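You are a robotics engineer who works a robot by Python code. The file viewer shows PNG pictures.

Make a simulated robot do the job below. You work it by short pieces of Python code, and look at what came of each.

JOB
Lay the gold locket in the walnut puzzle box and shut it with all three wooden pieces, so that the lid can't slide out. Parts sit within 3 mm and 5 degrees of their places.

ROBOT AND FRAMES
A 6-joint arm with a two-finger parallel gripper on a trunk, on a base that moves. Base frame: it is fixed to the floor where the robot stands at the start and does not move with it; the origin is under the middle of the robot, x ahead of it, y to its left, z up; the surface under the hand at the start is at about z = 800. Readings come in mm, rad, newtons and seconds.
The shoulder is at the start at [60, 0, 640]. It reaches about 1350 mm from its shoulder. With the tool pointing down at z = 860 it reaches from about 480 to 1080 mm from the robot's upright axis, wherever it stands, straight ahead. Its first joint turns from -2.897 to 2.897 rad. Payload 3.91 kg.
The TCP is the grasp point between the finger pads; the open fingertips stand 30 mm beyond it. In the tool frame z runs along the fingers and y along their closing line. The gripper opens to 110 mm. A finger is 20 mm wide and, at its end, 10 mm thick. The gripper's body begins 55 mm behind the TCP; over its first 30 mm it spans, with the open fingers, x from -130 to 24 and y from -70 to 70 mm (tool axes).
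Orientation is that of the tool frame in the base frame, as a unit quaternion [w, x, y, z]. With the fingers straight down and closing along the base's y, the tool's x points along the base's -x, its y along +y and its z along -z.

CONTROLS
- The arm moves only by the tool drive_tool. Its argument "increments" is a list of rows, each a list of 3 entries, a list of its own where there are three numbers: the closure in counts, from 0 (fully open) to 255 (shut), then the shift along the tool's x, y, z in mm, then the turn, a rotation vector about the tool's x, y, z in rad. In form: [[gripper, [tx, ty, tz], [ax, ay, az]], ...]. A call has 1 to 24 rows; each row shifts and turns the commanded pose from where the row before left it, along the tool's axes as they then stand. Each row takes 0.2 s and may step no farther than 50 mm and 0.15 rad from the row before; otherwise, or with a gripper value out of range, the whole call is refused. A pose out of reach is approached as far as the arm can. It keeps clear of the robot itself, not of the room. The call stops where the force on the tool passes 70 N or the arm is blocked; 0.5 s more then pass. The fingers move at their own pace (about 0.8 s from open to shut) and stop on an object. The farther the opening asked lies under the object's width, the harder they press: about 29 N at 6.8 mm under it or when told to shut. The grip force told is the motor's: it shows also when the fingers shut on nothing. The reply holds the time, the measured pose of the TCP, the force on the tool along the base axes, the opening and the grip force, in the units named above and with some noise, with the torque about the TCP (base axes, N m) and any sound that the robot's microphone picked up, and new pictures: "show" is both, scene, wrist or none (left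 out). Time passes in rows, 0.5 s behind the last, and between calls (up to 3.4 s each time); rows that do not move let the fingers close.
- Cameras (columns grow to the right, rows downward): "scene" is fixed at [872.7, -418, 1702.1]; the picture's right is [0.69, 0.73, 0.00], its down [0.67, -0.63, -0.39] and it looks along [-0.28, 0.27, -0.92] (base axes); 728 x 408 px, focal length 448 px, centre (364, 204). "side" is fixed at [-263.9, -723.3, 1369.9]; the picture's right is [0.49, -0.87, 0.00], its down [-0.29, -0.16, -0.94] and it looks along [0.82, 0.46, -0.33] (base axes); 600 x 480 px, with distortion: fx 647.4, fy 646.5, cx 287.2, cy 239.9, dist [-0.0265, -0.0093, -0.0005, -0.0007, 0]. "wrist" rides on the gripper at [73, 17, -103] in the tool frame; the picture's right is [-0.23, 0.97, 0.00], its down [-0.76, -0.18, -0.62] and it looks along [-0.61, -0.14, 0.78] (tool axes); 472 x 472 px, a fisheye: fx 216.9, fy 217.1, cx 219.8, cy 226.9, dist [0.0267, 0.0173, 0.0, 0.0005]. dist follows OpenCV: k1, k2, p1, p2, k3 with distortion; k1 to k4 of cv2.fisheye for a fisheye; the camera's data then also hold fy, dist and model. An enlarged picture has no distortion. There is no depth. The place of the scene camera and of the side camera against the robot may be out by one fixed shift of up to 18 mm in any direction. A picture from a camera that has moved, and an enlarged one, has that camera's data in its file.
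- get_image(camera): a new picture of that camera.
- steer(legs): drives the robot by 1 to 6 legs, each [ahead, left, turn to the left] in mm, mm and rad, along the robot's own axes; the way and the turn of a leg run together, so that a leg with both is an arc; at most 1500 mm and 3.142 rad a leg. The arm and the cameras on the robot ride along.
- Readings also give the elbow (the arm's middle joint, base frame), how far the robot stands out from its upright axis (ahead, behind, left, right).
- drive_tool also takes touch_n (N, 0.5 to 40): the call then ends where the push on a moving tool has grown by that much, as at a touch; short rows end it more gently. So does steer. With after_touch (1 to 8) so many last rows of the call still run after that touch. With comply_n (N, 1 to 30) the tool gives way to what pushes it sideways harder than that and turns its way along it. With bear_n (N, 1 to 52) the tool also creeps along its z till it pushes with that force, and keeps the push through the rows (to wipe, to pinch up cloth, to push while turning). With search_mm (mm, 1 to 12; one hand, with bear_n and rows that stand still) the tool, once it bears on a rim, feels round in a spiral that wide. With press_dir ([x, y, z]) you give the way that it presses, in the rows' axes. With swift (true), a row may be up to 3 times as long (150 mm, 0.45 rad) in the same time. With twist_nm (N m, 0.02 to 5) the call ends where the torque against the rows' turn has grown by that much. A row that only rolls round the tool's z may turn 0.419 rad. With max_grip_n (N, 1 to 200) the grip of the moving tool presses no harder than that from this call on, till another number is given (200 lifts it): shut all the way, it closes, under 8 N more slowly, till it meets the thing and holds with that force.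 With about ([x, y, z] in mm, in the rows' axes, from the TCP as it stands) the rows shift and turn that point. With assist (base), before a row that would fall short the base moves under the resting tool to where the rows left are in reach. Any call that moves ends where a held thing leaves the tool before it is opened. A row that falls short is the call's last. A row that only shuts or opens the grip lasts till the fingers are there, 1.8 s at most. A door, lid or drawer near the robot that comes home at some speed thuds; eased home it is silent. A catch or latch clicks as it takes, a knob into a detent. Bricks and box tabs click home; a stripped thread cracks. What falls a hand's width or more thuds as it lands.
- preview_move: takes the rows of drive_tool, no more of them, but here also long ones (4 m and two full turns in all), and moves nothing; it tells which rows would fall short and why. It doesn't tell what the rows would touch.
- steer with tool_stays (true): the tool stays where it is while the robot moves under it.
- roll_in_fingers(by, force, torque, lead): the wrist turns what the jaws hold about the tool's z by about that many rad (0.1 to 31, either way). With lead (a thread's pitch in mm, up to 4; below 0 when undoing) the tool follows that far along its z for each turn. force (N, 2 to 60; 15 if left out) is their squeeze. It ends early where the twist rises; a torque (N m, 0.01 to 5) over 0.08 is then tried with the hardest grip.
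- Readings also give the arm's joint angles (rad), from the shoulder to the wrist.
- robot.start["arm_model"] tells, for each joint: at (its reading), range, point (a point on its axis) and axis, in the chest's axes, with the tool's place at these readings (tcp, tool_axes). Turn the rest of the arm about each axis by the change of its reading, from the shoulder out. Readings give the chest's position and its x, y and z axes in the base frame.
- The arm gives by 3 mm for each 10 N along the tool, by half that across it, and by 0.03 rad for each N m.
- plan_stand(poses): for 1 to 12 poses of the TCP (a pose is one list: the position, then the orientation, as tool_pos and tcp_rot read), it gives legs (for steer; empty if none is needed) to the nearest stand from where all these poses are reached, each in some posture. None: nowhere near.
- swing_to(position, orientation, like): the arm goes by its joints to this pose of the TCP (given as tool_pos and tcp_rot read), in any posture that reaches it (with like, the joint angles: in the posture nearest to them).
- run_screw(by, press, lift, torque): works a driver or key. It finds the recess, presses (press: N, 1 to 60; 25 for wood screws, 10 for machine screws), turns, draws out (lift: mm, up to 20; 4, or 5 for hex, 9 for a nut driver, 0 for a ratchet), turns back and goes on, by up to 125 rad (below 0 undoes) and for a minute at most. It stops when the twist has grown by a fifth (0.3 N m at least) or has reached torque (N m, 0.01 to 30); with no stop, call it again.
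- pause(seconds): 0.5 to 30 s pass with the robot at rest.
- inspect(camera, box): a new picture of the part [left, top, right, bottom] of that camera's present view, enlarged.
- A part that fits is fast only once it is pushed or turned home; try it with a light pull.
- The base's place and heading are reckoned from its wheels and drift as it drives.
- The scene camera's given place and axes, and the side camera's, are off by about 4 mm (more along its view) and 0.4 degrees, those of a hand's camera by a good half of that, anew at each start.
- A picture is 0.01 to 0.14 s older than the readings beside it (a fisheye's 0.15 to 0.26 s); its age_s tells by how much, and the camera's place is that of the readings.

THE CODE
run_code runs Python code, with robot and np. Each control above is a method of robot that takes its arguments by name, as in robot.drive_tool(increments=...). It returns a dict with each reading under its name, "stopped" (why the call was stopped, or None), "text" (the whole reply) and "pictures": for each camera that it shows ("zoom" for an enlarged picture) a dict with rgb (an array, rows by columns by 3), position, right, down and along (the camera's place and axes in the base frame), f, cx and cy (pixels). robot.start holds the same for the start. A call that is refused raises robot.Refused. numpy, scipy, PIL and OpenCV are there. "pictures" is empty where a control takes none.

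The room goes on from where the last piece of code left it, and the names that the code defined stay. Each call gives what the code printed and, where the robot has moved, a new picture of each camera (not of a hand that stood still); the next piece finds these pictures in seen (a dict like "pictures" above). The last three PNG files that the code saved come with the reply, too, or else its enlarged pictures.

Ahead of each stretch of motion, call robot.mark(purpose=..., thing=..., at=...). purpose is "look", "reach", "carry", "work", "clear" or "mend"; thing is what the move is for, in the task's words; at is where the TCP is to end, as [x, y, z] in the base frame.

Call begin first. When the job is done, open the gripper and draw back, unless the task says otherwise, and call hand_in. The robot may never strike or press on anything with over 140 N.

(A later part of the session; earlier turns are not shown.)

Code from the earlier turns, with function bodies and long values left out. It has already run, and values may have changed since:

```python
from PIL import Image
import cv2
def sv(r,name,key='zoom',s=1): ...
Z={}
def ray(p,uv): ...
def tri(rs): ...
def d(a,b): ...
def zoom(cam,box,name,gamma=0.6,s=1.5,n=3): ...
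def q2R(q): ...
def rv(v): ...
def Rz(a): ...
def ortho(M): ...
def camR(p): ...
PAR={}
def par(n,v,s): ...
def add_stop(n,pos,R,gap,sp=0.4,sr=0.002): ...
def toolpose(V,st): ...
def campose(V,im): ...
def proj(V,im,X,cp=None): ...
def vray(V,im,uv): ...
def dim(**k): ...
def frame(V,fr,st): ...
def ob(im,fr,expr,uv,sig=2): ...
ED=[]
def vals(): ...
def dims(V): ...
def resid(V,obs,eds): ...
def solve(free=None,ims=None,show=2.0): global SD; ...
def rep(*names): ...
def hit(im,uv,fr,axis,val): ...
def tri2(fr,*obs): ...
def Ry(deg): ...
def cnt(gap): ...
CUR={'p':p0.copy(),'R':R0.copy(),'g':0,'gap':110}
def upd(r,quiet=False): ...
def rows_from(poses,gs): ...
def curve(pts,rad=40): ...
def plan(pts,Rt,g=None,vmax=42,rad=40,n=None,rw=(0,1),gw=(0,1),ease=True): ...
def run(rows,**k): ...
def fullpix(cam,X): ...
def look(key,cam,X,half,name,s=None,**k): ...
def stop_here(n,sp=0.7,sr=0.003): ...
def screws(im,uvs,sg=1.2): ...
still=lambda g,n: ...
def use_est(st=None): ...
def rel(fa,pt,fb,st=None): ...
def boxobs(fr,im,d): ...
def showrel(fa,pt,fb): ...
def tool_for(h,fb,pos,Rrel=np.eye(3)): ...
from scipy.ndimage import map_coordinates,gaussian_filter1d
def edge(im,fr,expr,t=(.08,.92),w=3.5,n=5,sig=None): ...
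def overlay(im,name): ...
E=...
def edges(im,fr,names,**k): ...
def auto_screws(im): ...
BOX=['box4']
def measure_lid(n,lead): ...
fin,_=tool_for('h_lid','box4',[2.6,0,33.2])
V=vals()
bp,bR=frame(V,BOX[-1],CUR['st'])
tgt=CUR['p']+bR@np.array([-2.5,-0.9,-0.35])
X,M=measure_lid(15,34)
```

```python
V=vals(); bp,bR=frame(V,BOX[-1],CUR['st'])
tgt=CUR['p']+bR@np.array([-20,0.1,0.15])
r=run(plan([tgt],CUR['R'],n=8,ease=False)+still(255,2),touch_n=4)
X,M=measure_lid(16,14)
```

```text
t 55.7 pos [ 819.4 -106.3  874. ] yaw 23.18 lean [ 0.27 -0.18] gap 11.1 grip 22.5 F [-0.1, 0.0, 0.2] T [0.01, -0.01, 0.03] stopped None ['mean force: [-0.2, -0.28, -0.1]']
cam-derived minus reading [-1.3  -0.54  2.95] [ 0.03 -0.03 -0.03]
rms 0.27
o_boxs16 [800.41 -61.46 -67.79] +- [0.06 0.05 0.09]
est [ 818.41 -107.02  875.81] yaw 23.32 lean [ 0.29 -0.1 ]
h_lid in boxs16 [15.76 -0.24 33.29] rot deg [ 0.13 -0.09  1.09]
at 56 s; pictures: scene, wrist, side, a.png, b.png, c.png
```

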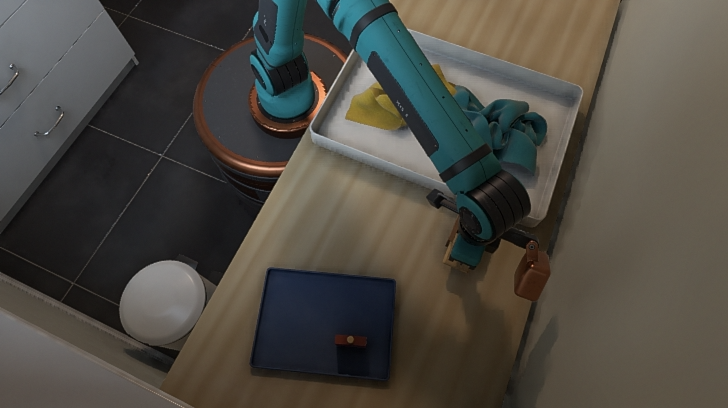

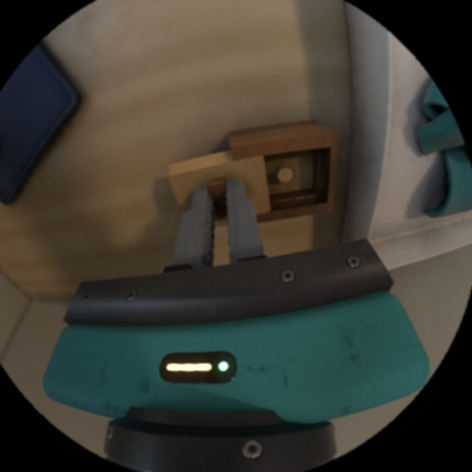

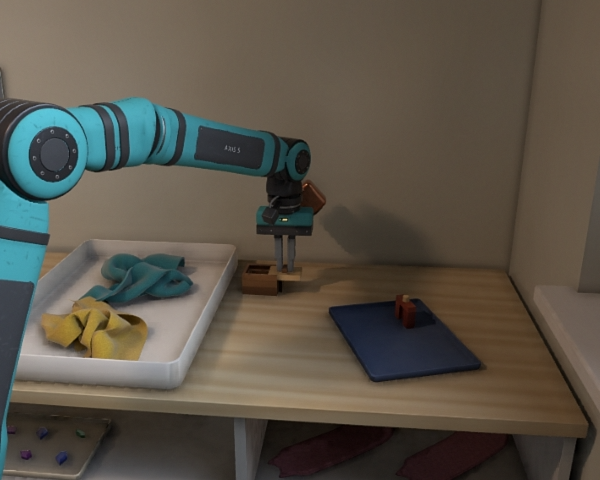

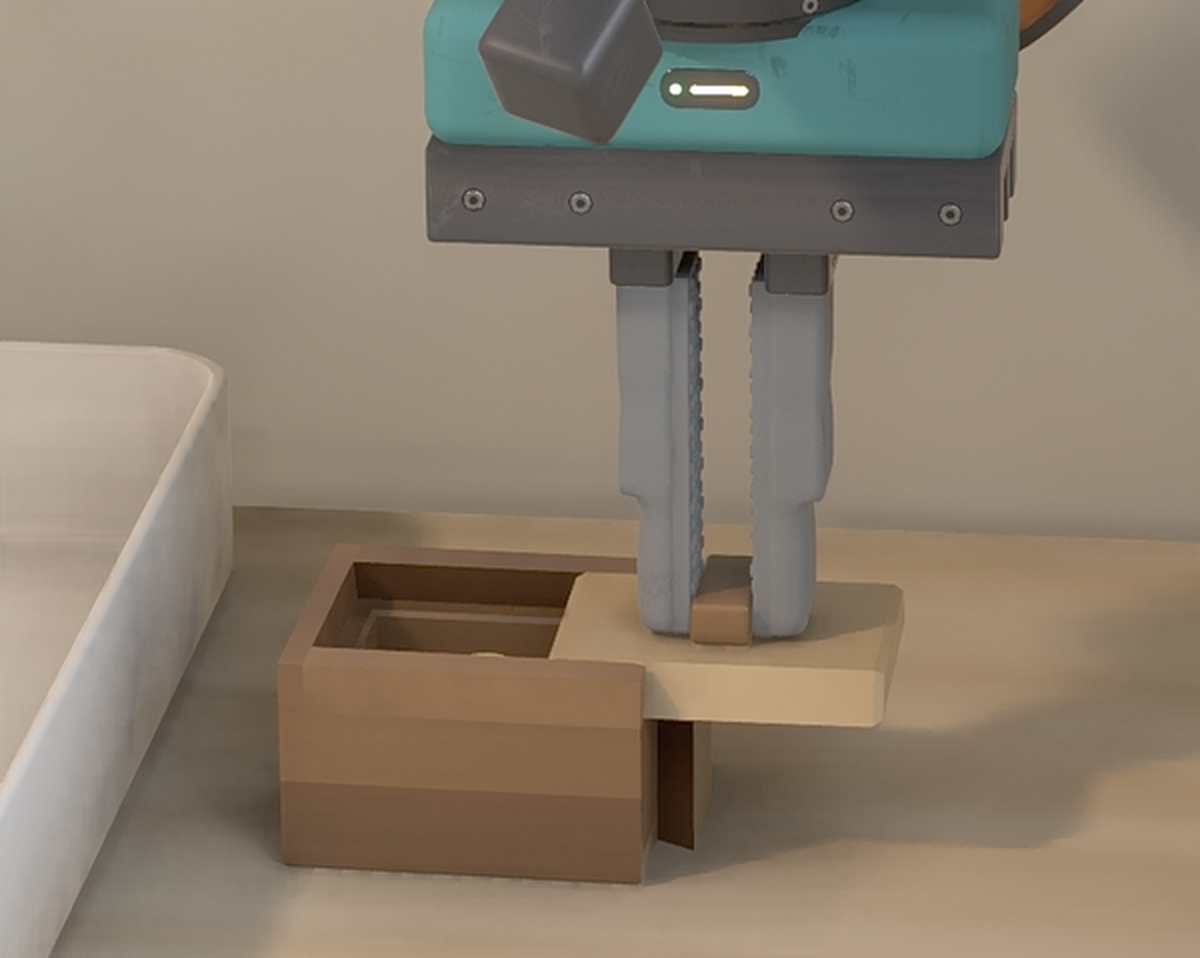

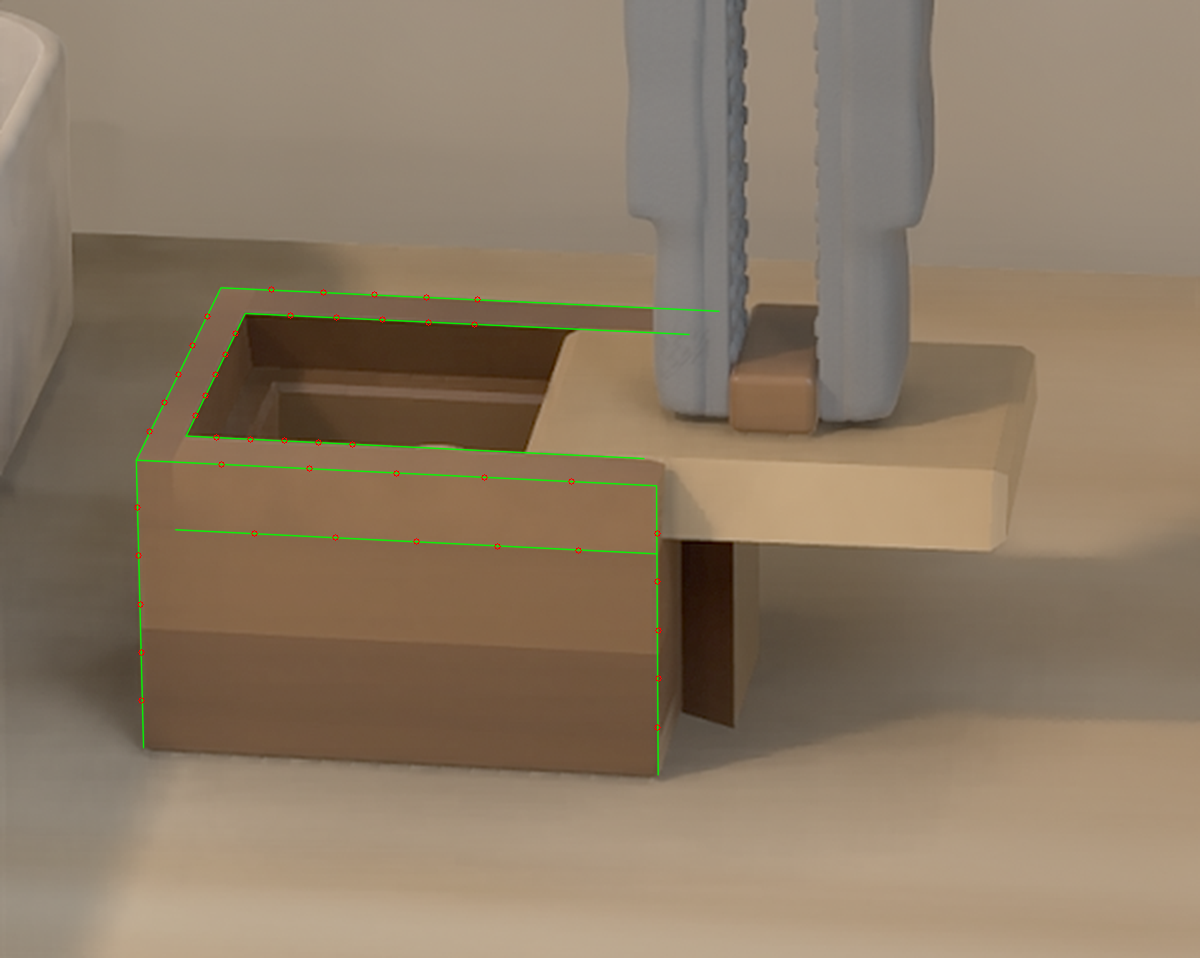

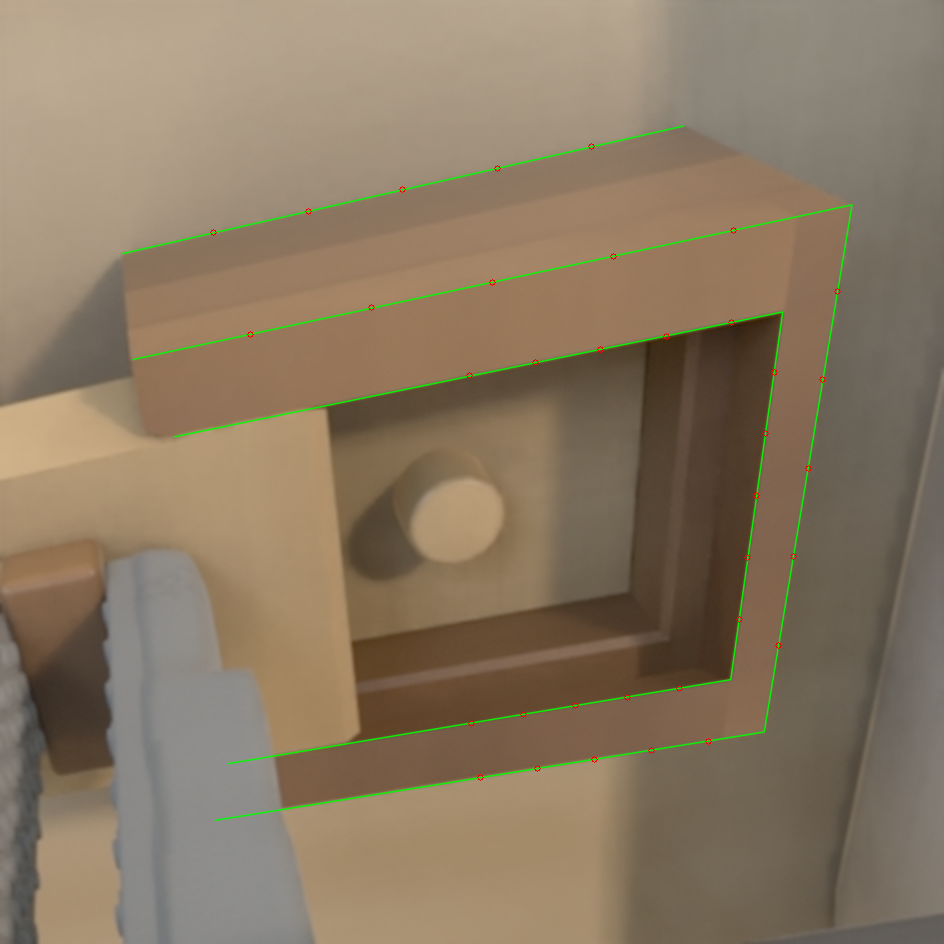

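```python
V=vals(); bp,bR=frame(V,BOX[-1],CUR['st']); Rc=CUR['R']; g=cnt(15.5)
def brow(g,d): return [g,np.round(Rc.T@bR@np.array(d,float),3).tolist(),[0,0,0]]
rows=[brow(255,[-3.5,-0.08,-0.03]) for _ in range(4)]+[brow(g,[-1,0,0]) for _ in range(2)]+[brow(g,[-3,0,0.5]) for _ in range(3)]+[brow(g,[-3.5,0,0]) for _ in range(6)]+[brow(g,[-2,0,0]),brow(g,[-1.2,0,0])]
r=run(rows+still(g,2),touch_n=6)
X,M=measure_lid(17,-30)
look('w17','wrist',bp+bR@[5,0,38],72,'b.png');look('sc17','scene',bp+bR@[5,0,25],31,'c.png',s=2.4);
```

```text
t 59.7 pos [800.7 -62.  878. ] yaw 23.18 lean [ 0.27 -0.18] gap 16.1 grip 0.1 F [0.4, -0.2, -0.7] T [-0.01, -0.02, -0.02] stopped None ['mean force: [-0.42, 0.3, -0.67]']
cam-derived minus reading [-0.82  1.1  -0.  ] [ 0.06  0.09 -0.04]
rms 1.45
  out side17 tool sx,-sy2,sz [-1.55  2.78]
  out side17b boxs17 (-L/2,-W/2,H),(L/2,-W/2,H) [ 0.66 -4.31  0.06 -0.15 -0.03]
  out side17b boxs17 (-L/2+tb,Wi/2,H),(L/2-3,Wi/2,H) [ 0.35  0.32  0.62 -5.58  3.22]
  out side17b boxs17 (L/2,-W/2,0),(L/2,-W/2,H) [2.19 0.09 0.46 0.55 0.35]
  out w17b boxs17 (-L/2,-W/2,H),(L/2,-W/2,H) [ 2.72  1.86  1.34  0.65 -0.02]
  out w17b boxs17 (-L/2+tb,-Wi/2,H),(L/2-3,-Wi/2,H) [-2.05 -2.08 -2.11 -2.24 -2.48]
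  out w17b boxs17 (-L/2+tb,-Wi/2,H),(-L/2+tb,Wi/2,H) [ 2.2   1.42  0.64 -0.2  -1.13]
o_boxs17 [799.32 -59.94 -67.15] +- [0.07 0.09 0.13]
est [800.12 -60.57 878.02] yaw 23.48 lean [0.06 0.46]
h_lid in boxs17 [-32.77   1.09  35.85] rot deg [0.14 0.51 0.61]
at 60 s; pictures: scene, wrist, side, a.png, b.png, c.png
```

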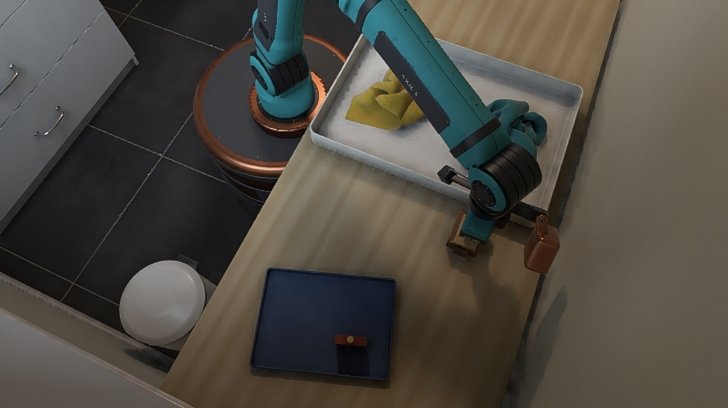

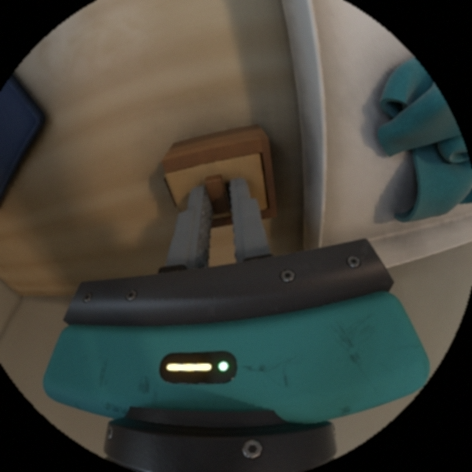

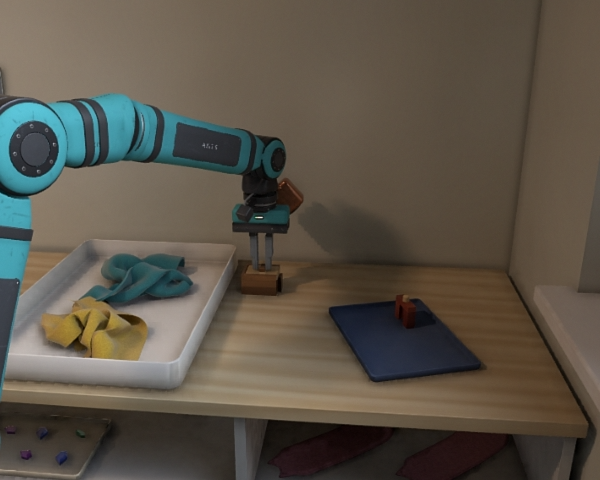

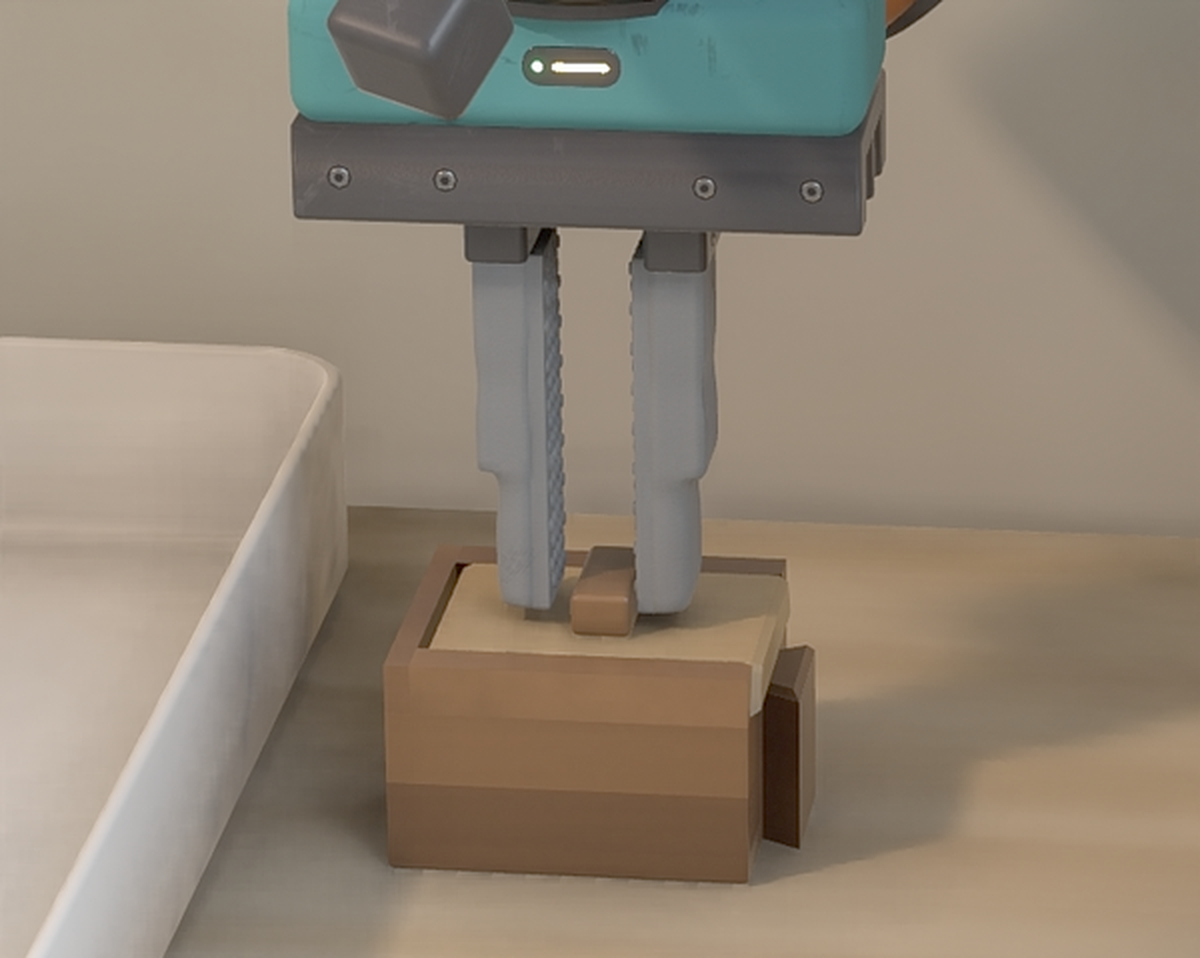

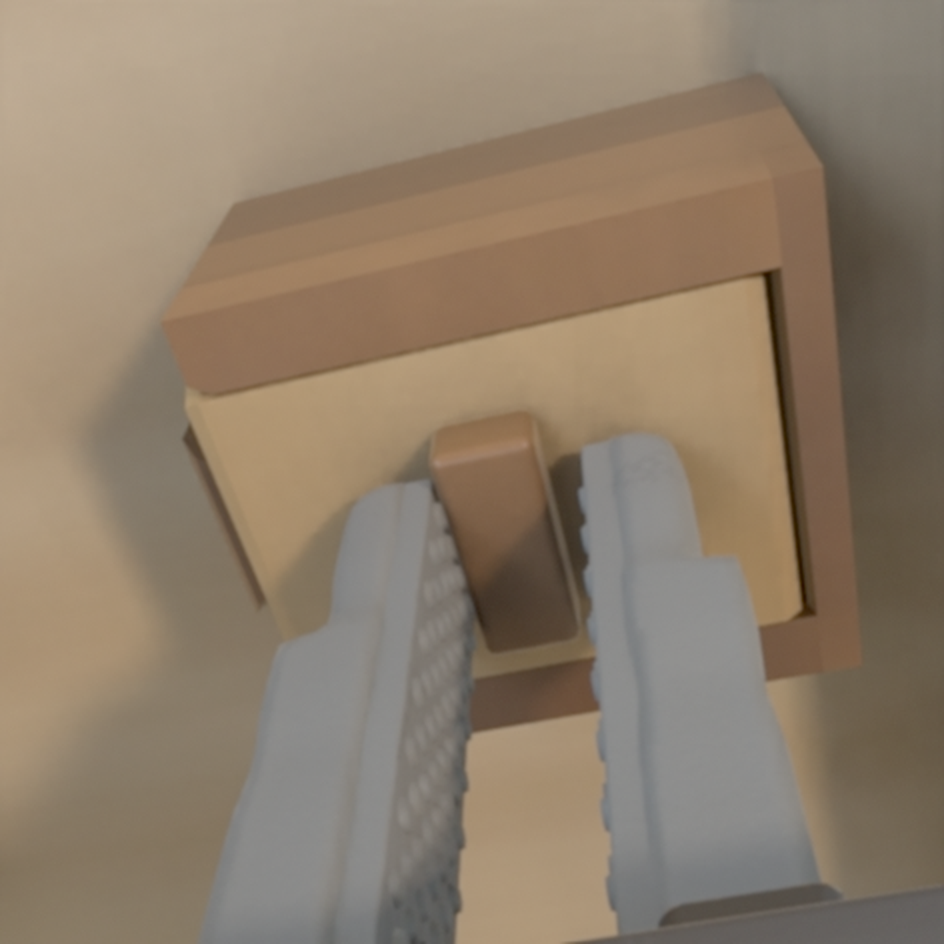

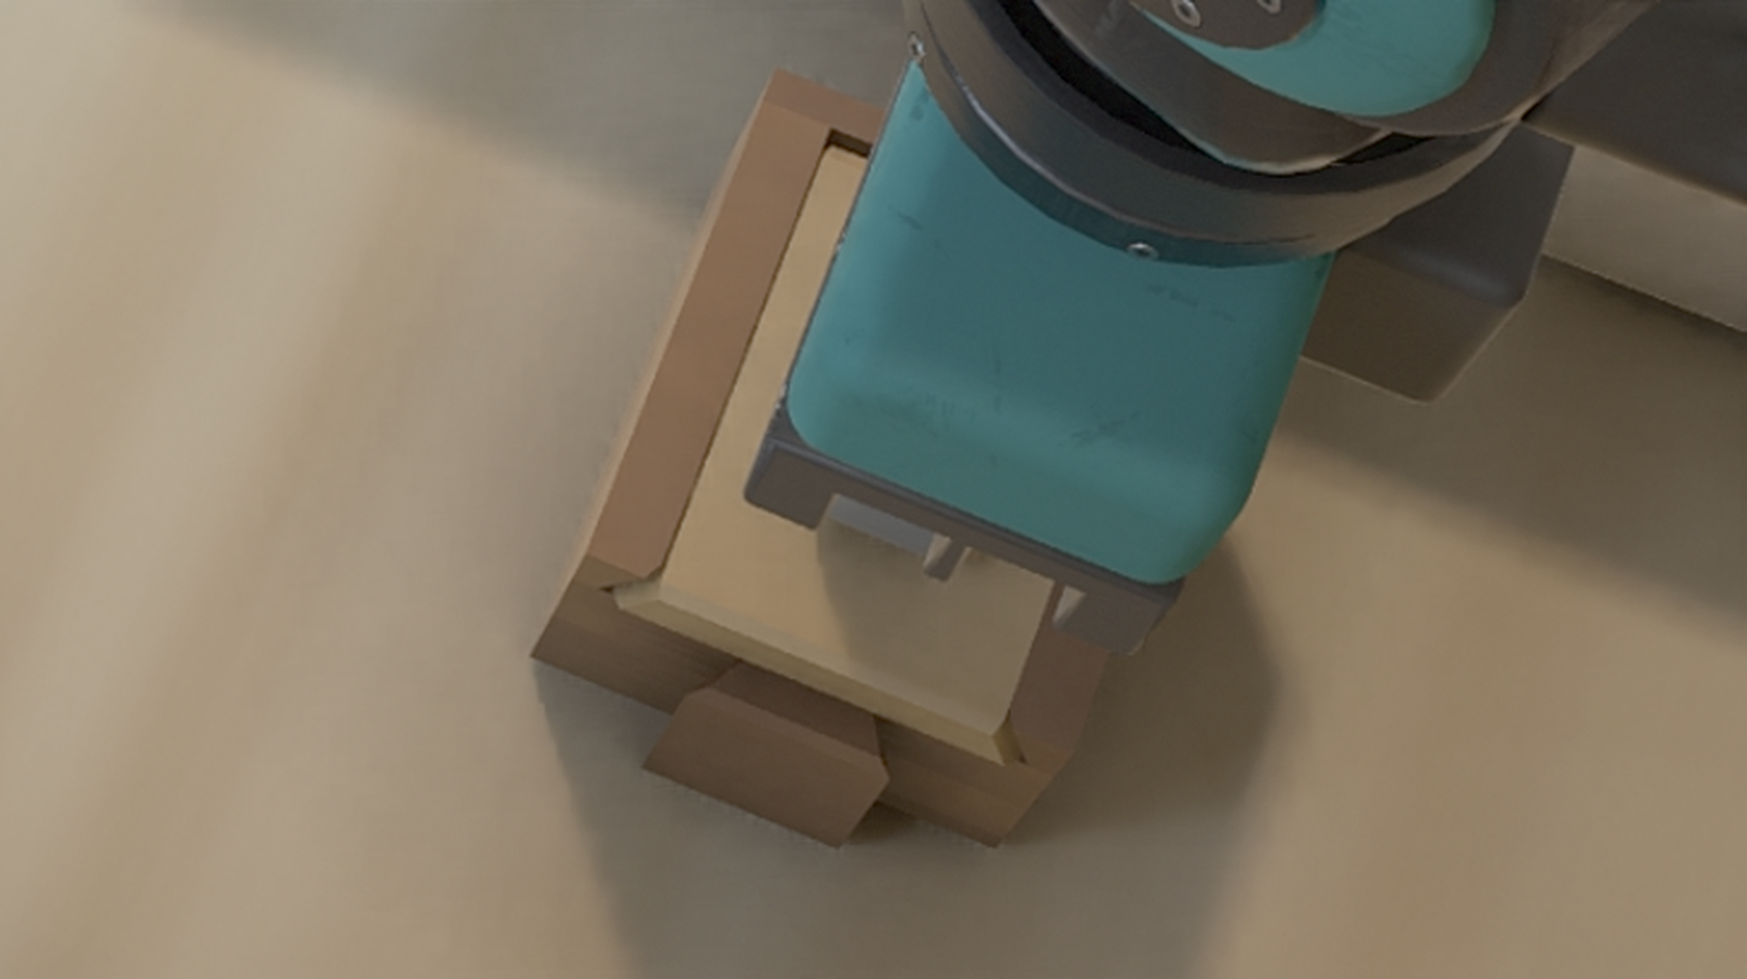

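```python
ED[:]=[e for e in ED if e[0] not in('side17b','w17b')]
r=run([brow(g,[-1,0,-0.1]) for _ in range(3)]+still(g,2),touch_n=6)
stop_here('s18')
look('side18','side',bp+bR@[0,0,72],46,'a.png');look('w18','wrist',bp+bR@[0,0,38],72,'b.png');look('sc18','scene',bp+bR@[5,0,25],31,'c.png',s=2.4);
```

```text
t 60.9 pos [800.3 -59.6 876.5] yaw 23.18 lean [ 0.27 -0.18] gap 16.1 grip 0.0 F [0.6, 0.5, 1.6] T [-0.04, -0.01, -0.02] stopped None ['mean force: [0.0, -0.83, -0.43]']
cam-derived minus reading [-0.81  0.94  0.98] [0.04 0.02 0.02]
at 61 s; pictures: scene, wrist, side, a.png, b.png, c.png
```

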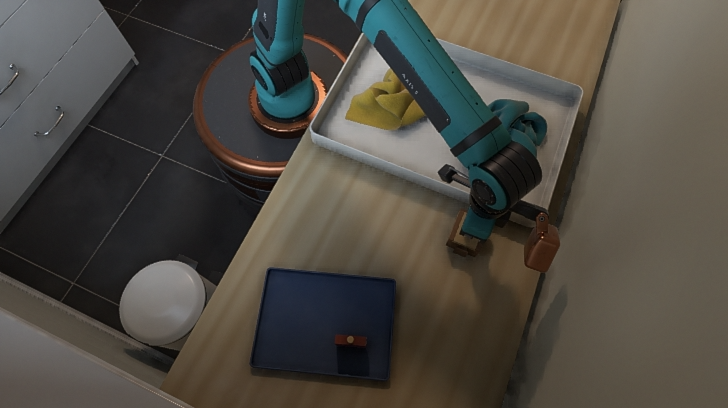

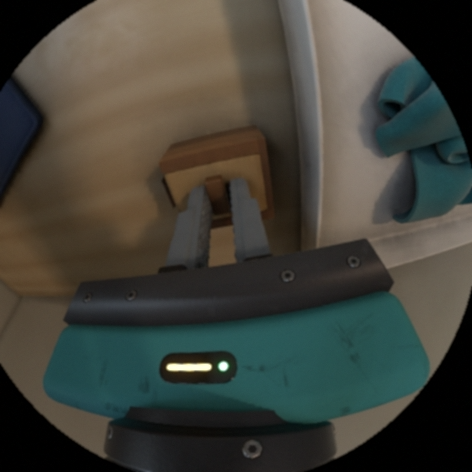

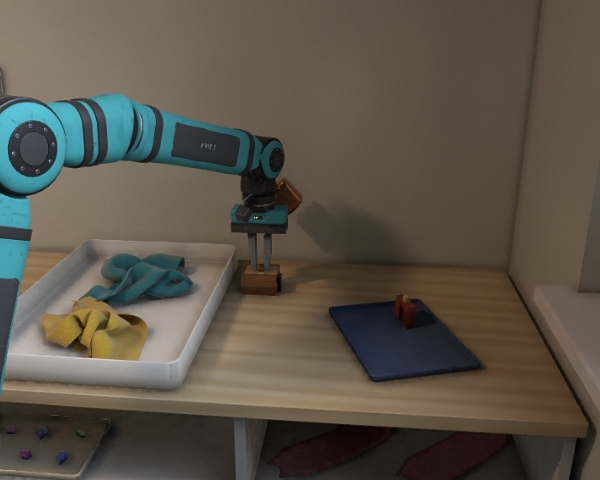

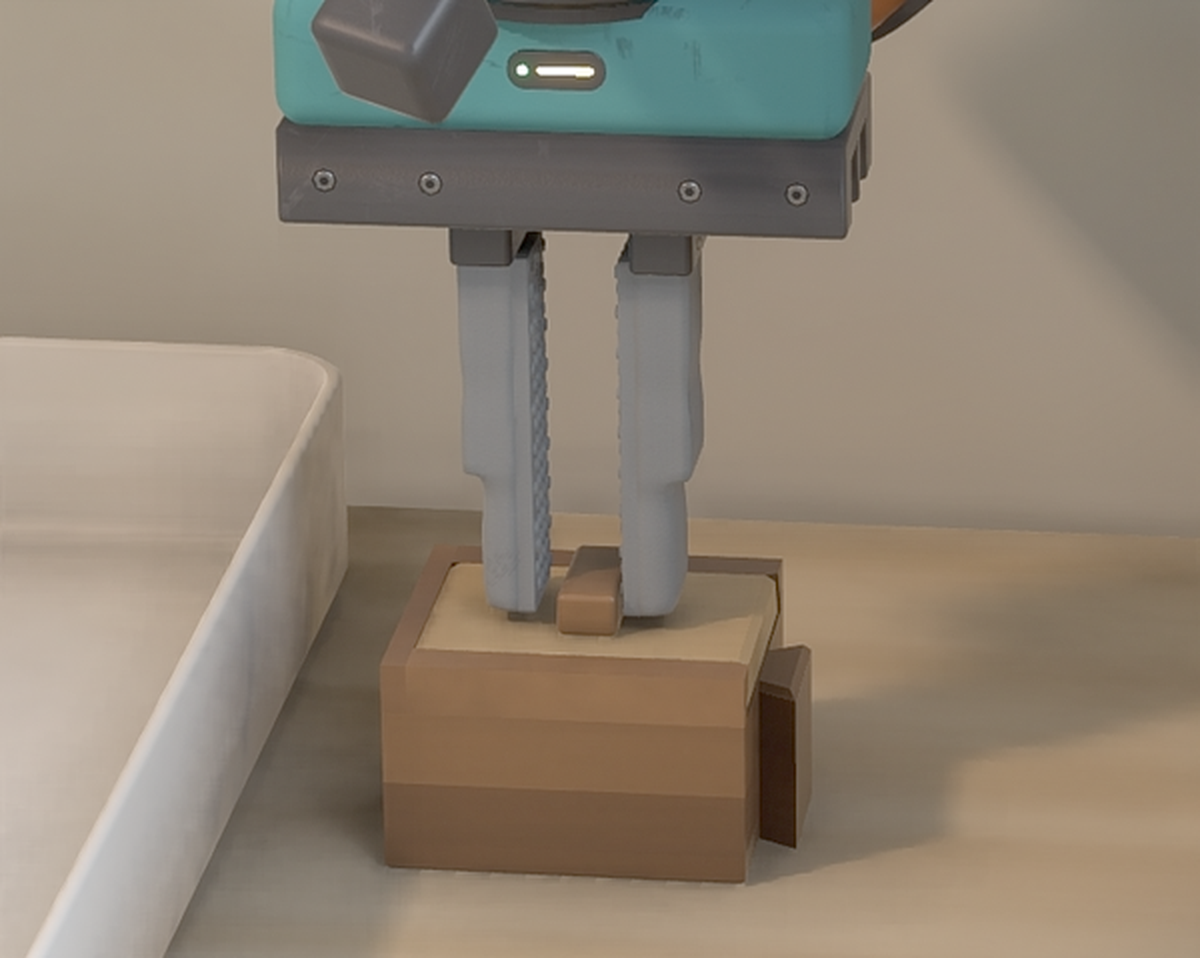

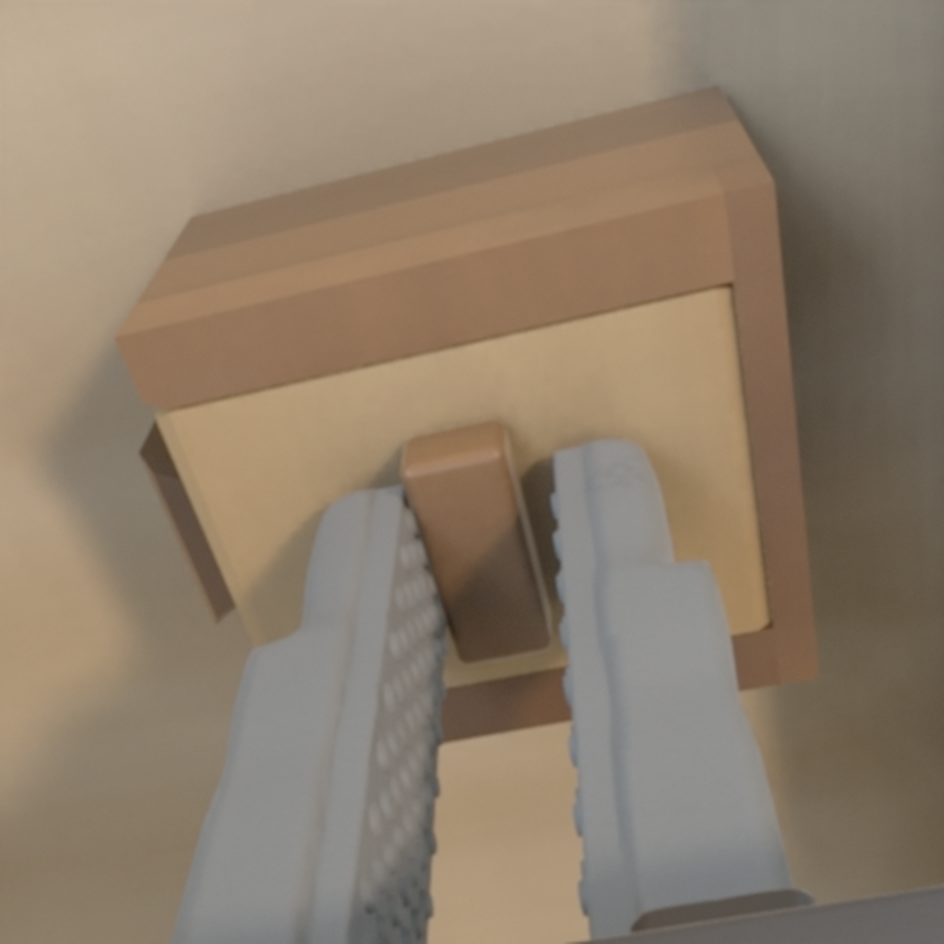

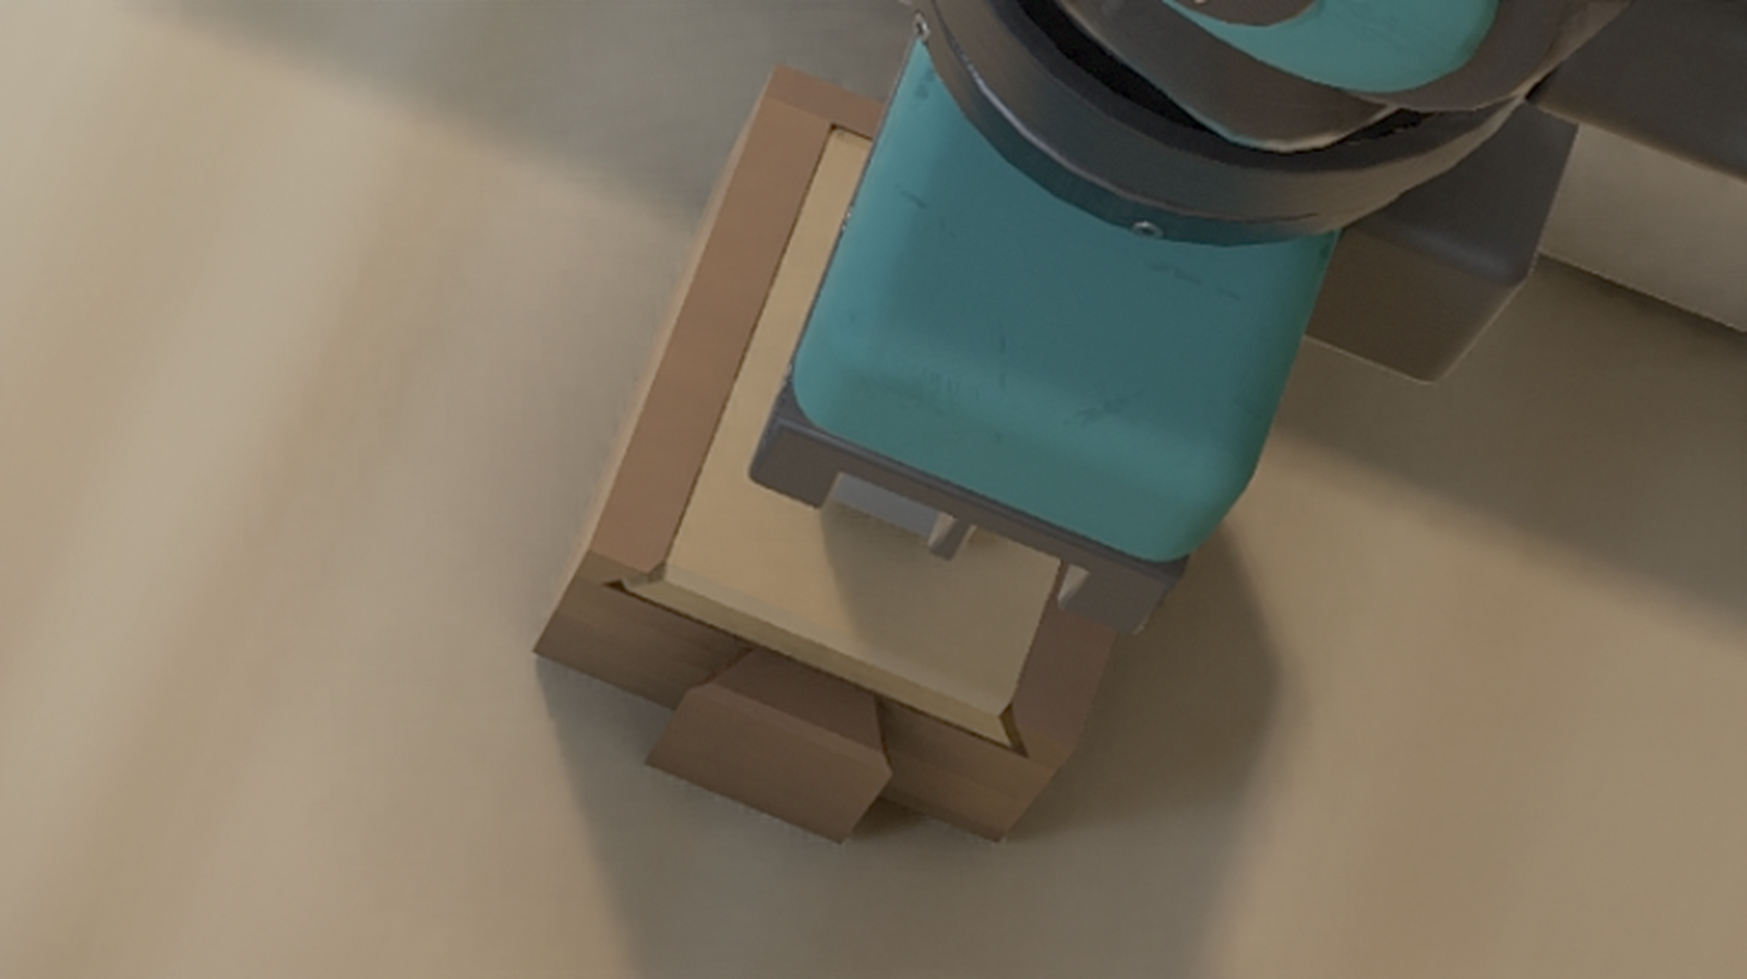

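```python
par('o_box5',PAR['o_'+BOX[-1]][0],[20,20,.3]); BOX.append('box5')
screws('side18',auto_screws('side18'))
boxobs('box5','w18',dict(FL=(116,338),BL=(775,181),BL0=(716,86),FL0=(191,218),iBL=(733,283),BR=(819,678),iBR=(773,627)))
boxobs('box5','sc18',dict(BL=(778,63),FL0=(533,651),FR0=(1001,843),iBL=(833,125),FL=(590,551)))
V=solve(free=['st_s18','o_box5'],ims=['w18','side18','sc18']); rep('o_box5'); use_est()
kp,kR=frame(V,'key','s18'); kyaw=np.degrees(V['o_key'][2])+90
tgt=kp+[0,0,43.4+19+30]; up=np.r_[CUR['p'][:2],tgt[2]+24]
robot.mark(purpose='reach',thing='red wooden key',at=(kp+[0,0,75]).tolist())
g=cnt(25); CUR['g']=g
rows=plan([up,np.r_[tgt[:2],up[2]],tgt],Ry(kyaw),rad=30,rw=(.12,.9),n=15)
r=run(still(g,1)+rows+still(g,5)); print(tgt,kyaw)
stop_here('s19'); bp,bR=frame(V,'box5','s19')
look('w19','wrist',kp+[0,0,35],66,'a.png'); look('side19','side',kp+[0,0,85],55,'b.png');look('sc19','scene',bp+[0,0,25],31,'c.png',s=2.4,gamma=.5,n=6);look('side19b','side',bp+[0,0,22],26,None,n=6);
```

```text
rms 0.46
o_box5 [799.13 -59.17 -66.77] +- [0.11 0.12 0.13]
est [799.43 -59.11 877.31] yaw 23.18 lean [ 0.3 -0.2]
t 66.2 pos [ 793.  -376.2  894.2] yaw 42.56 lean [0. 0.] gap 25.4 grip 0.0 F [0.2, 0.4, -0.5] T [-0.01, -0.01, 0.01] stopped None ['mean force: [0.07, -0.05, 0.16]']
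[ 794.32 -377.58  896.84] 42.68955031048332
cam-derived minus reading [-1.03 -0.08  1.76] [ 0.18 -0.03 -0.  ]
at 66 s; pictures: scene, wrist, side, a.png, b.png, c.png
```

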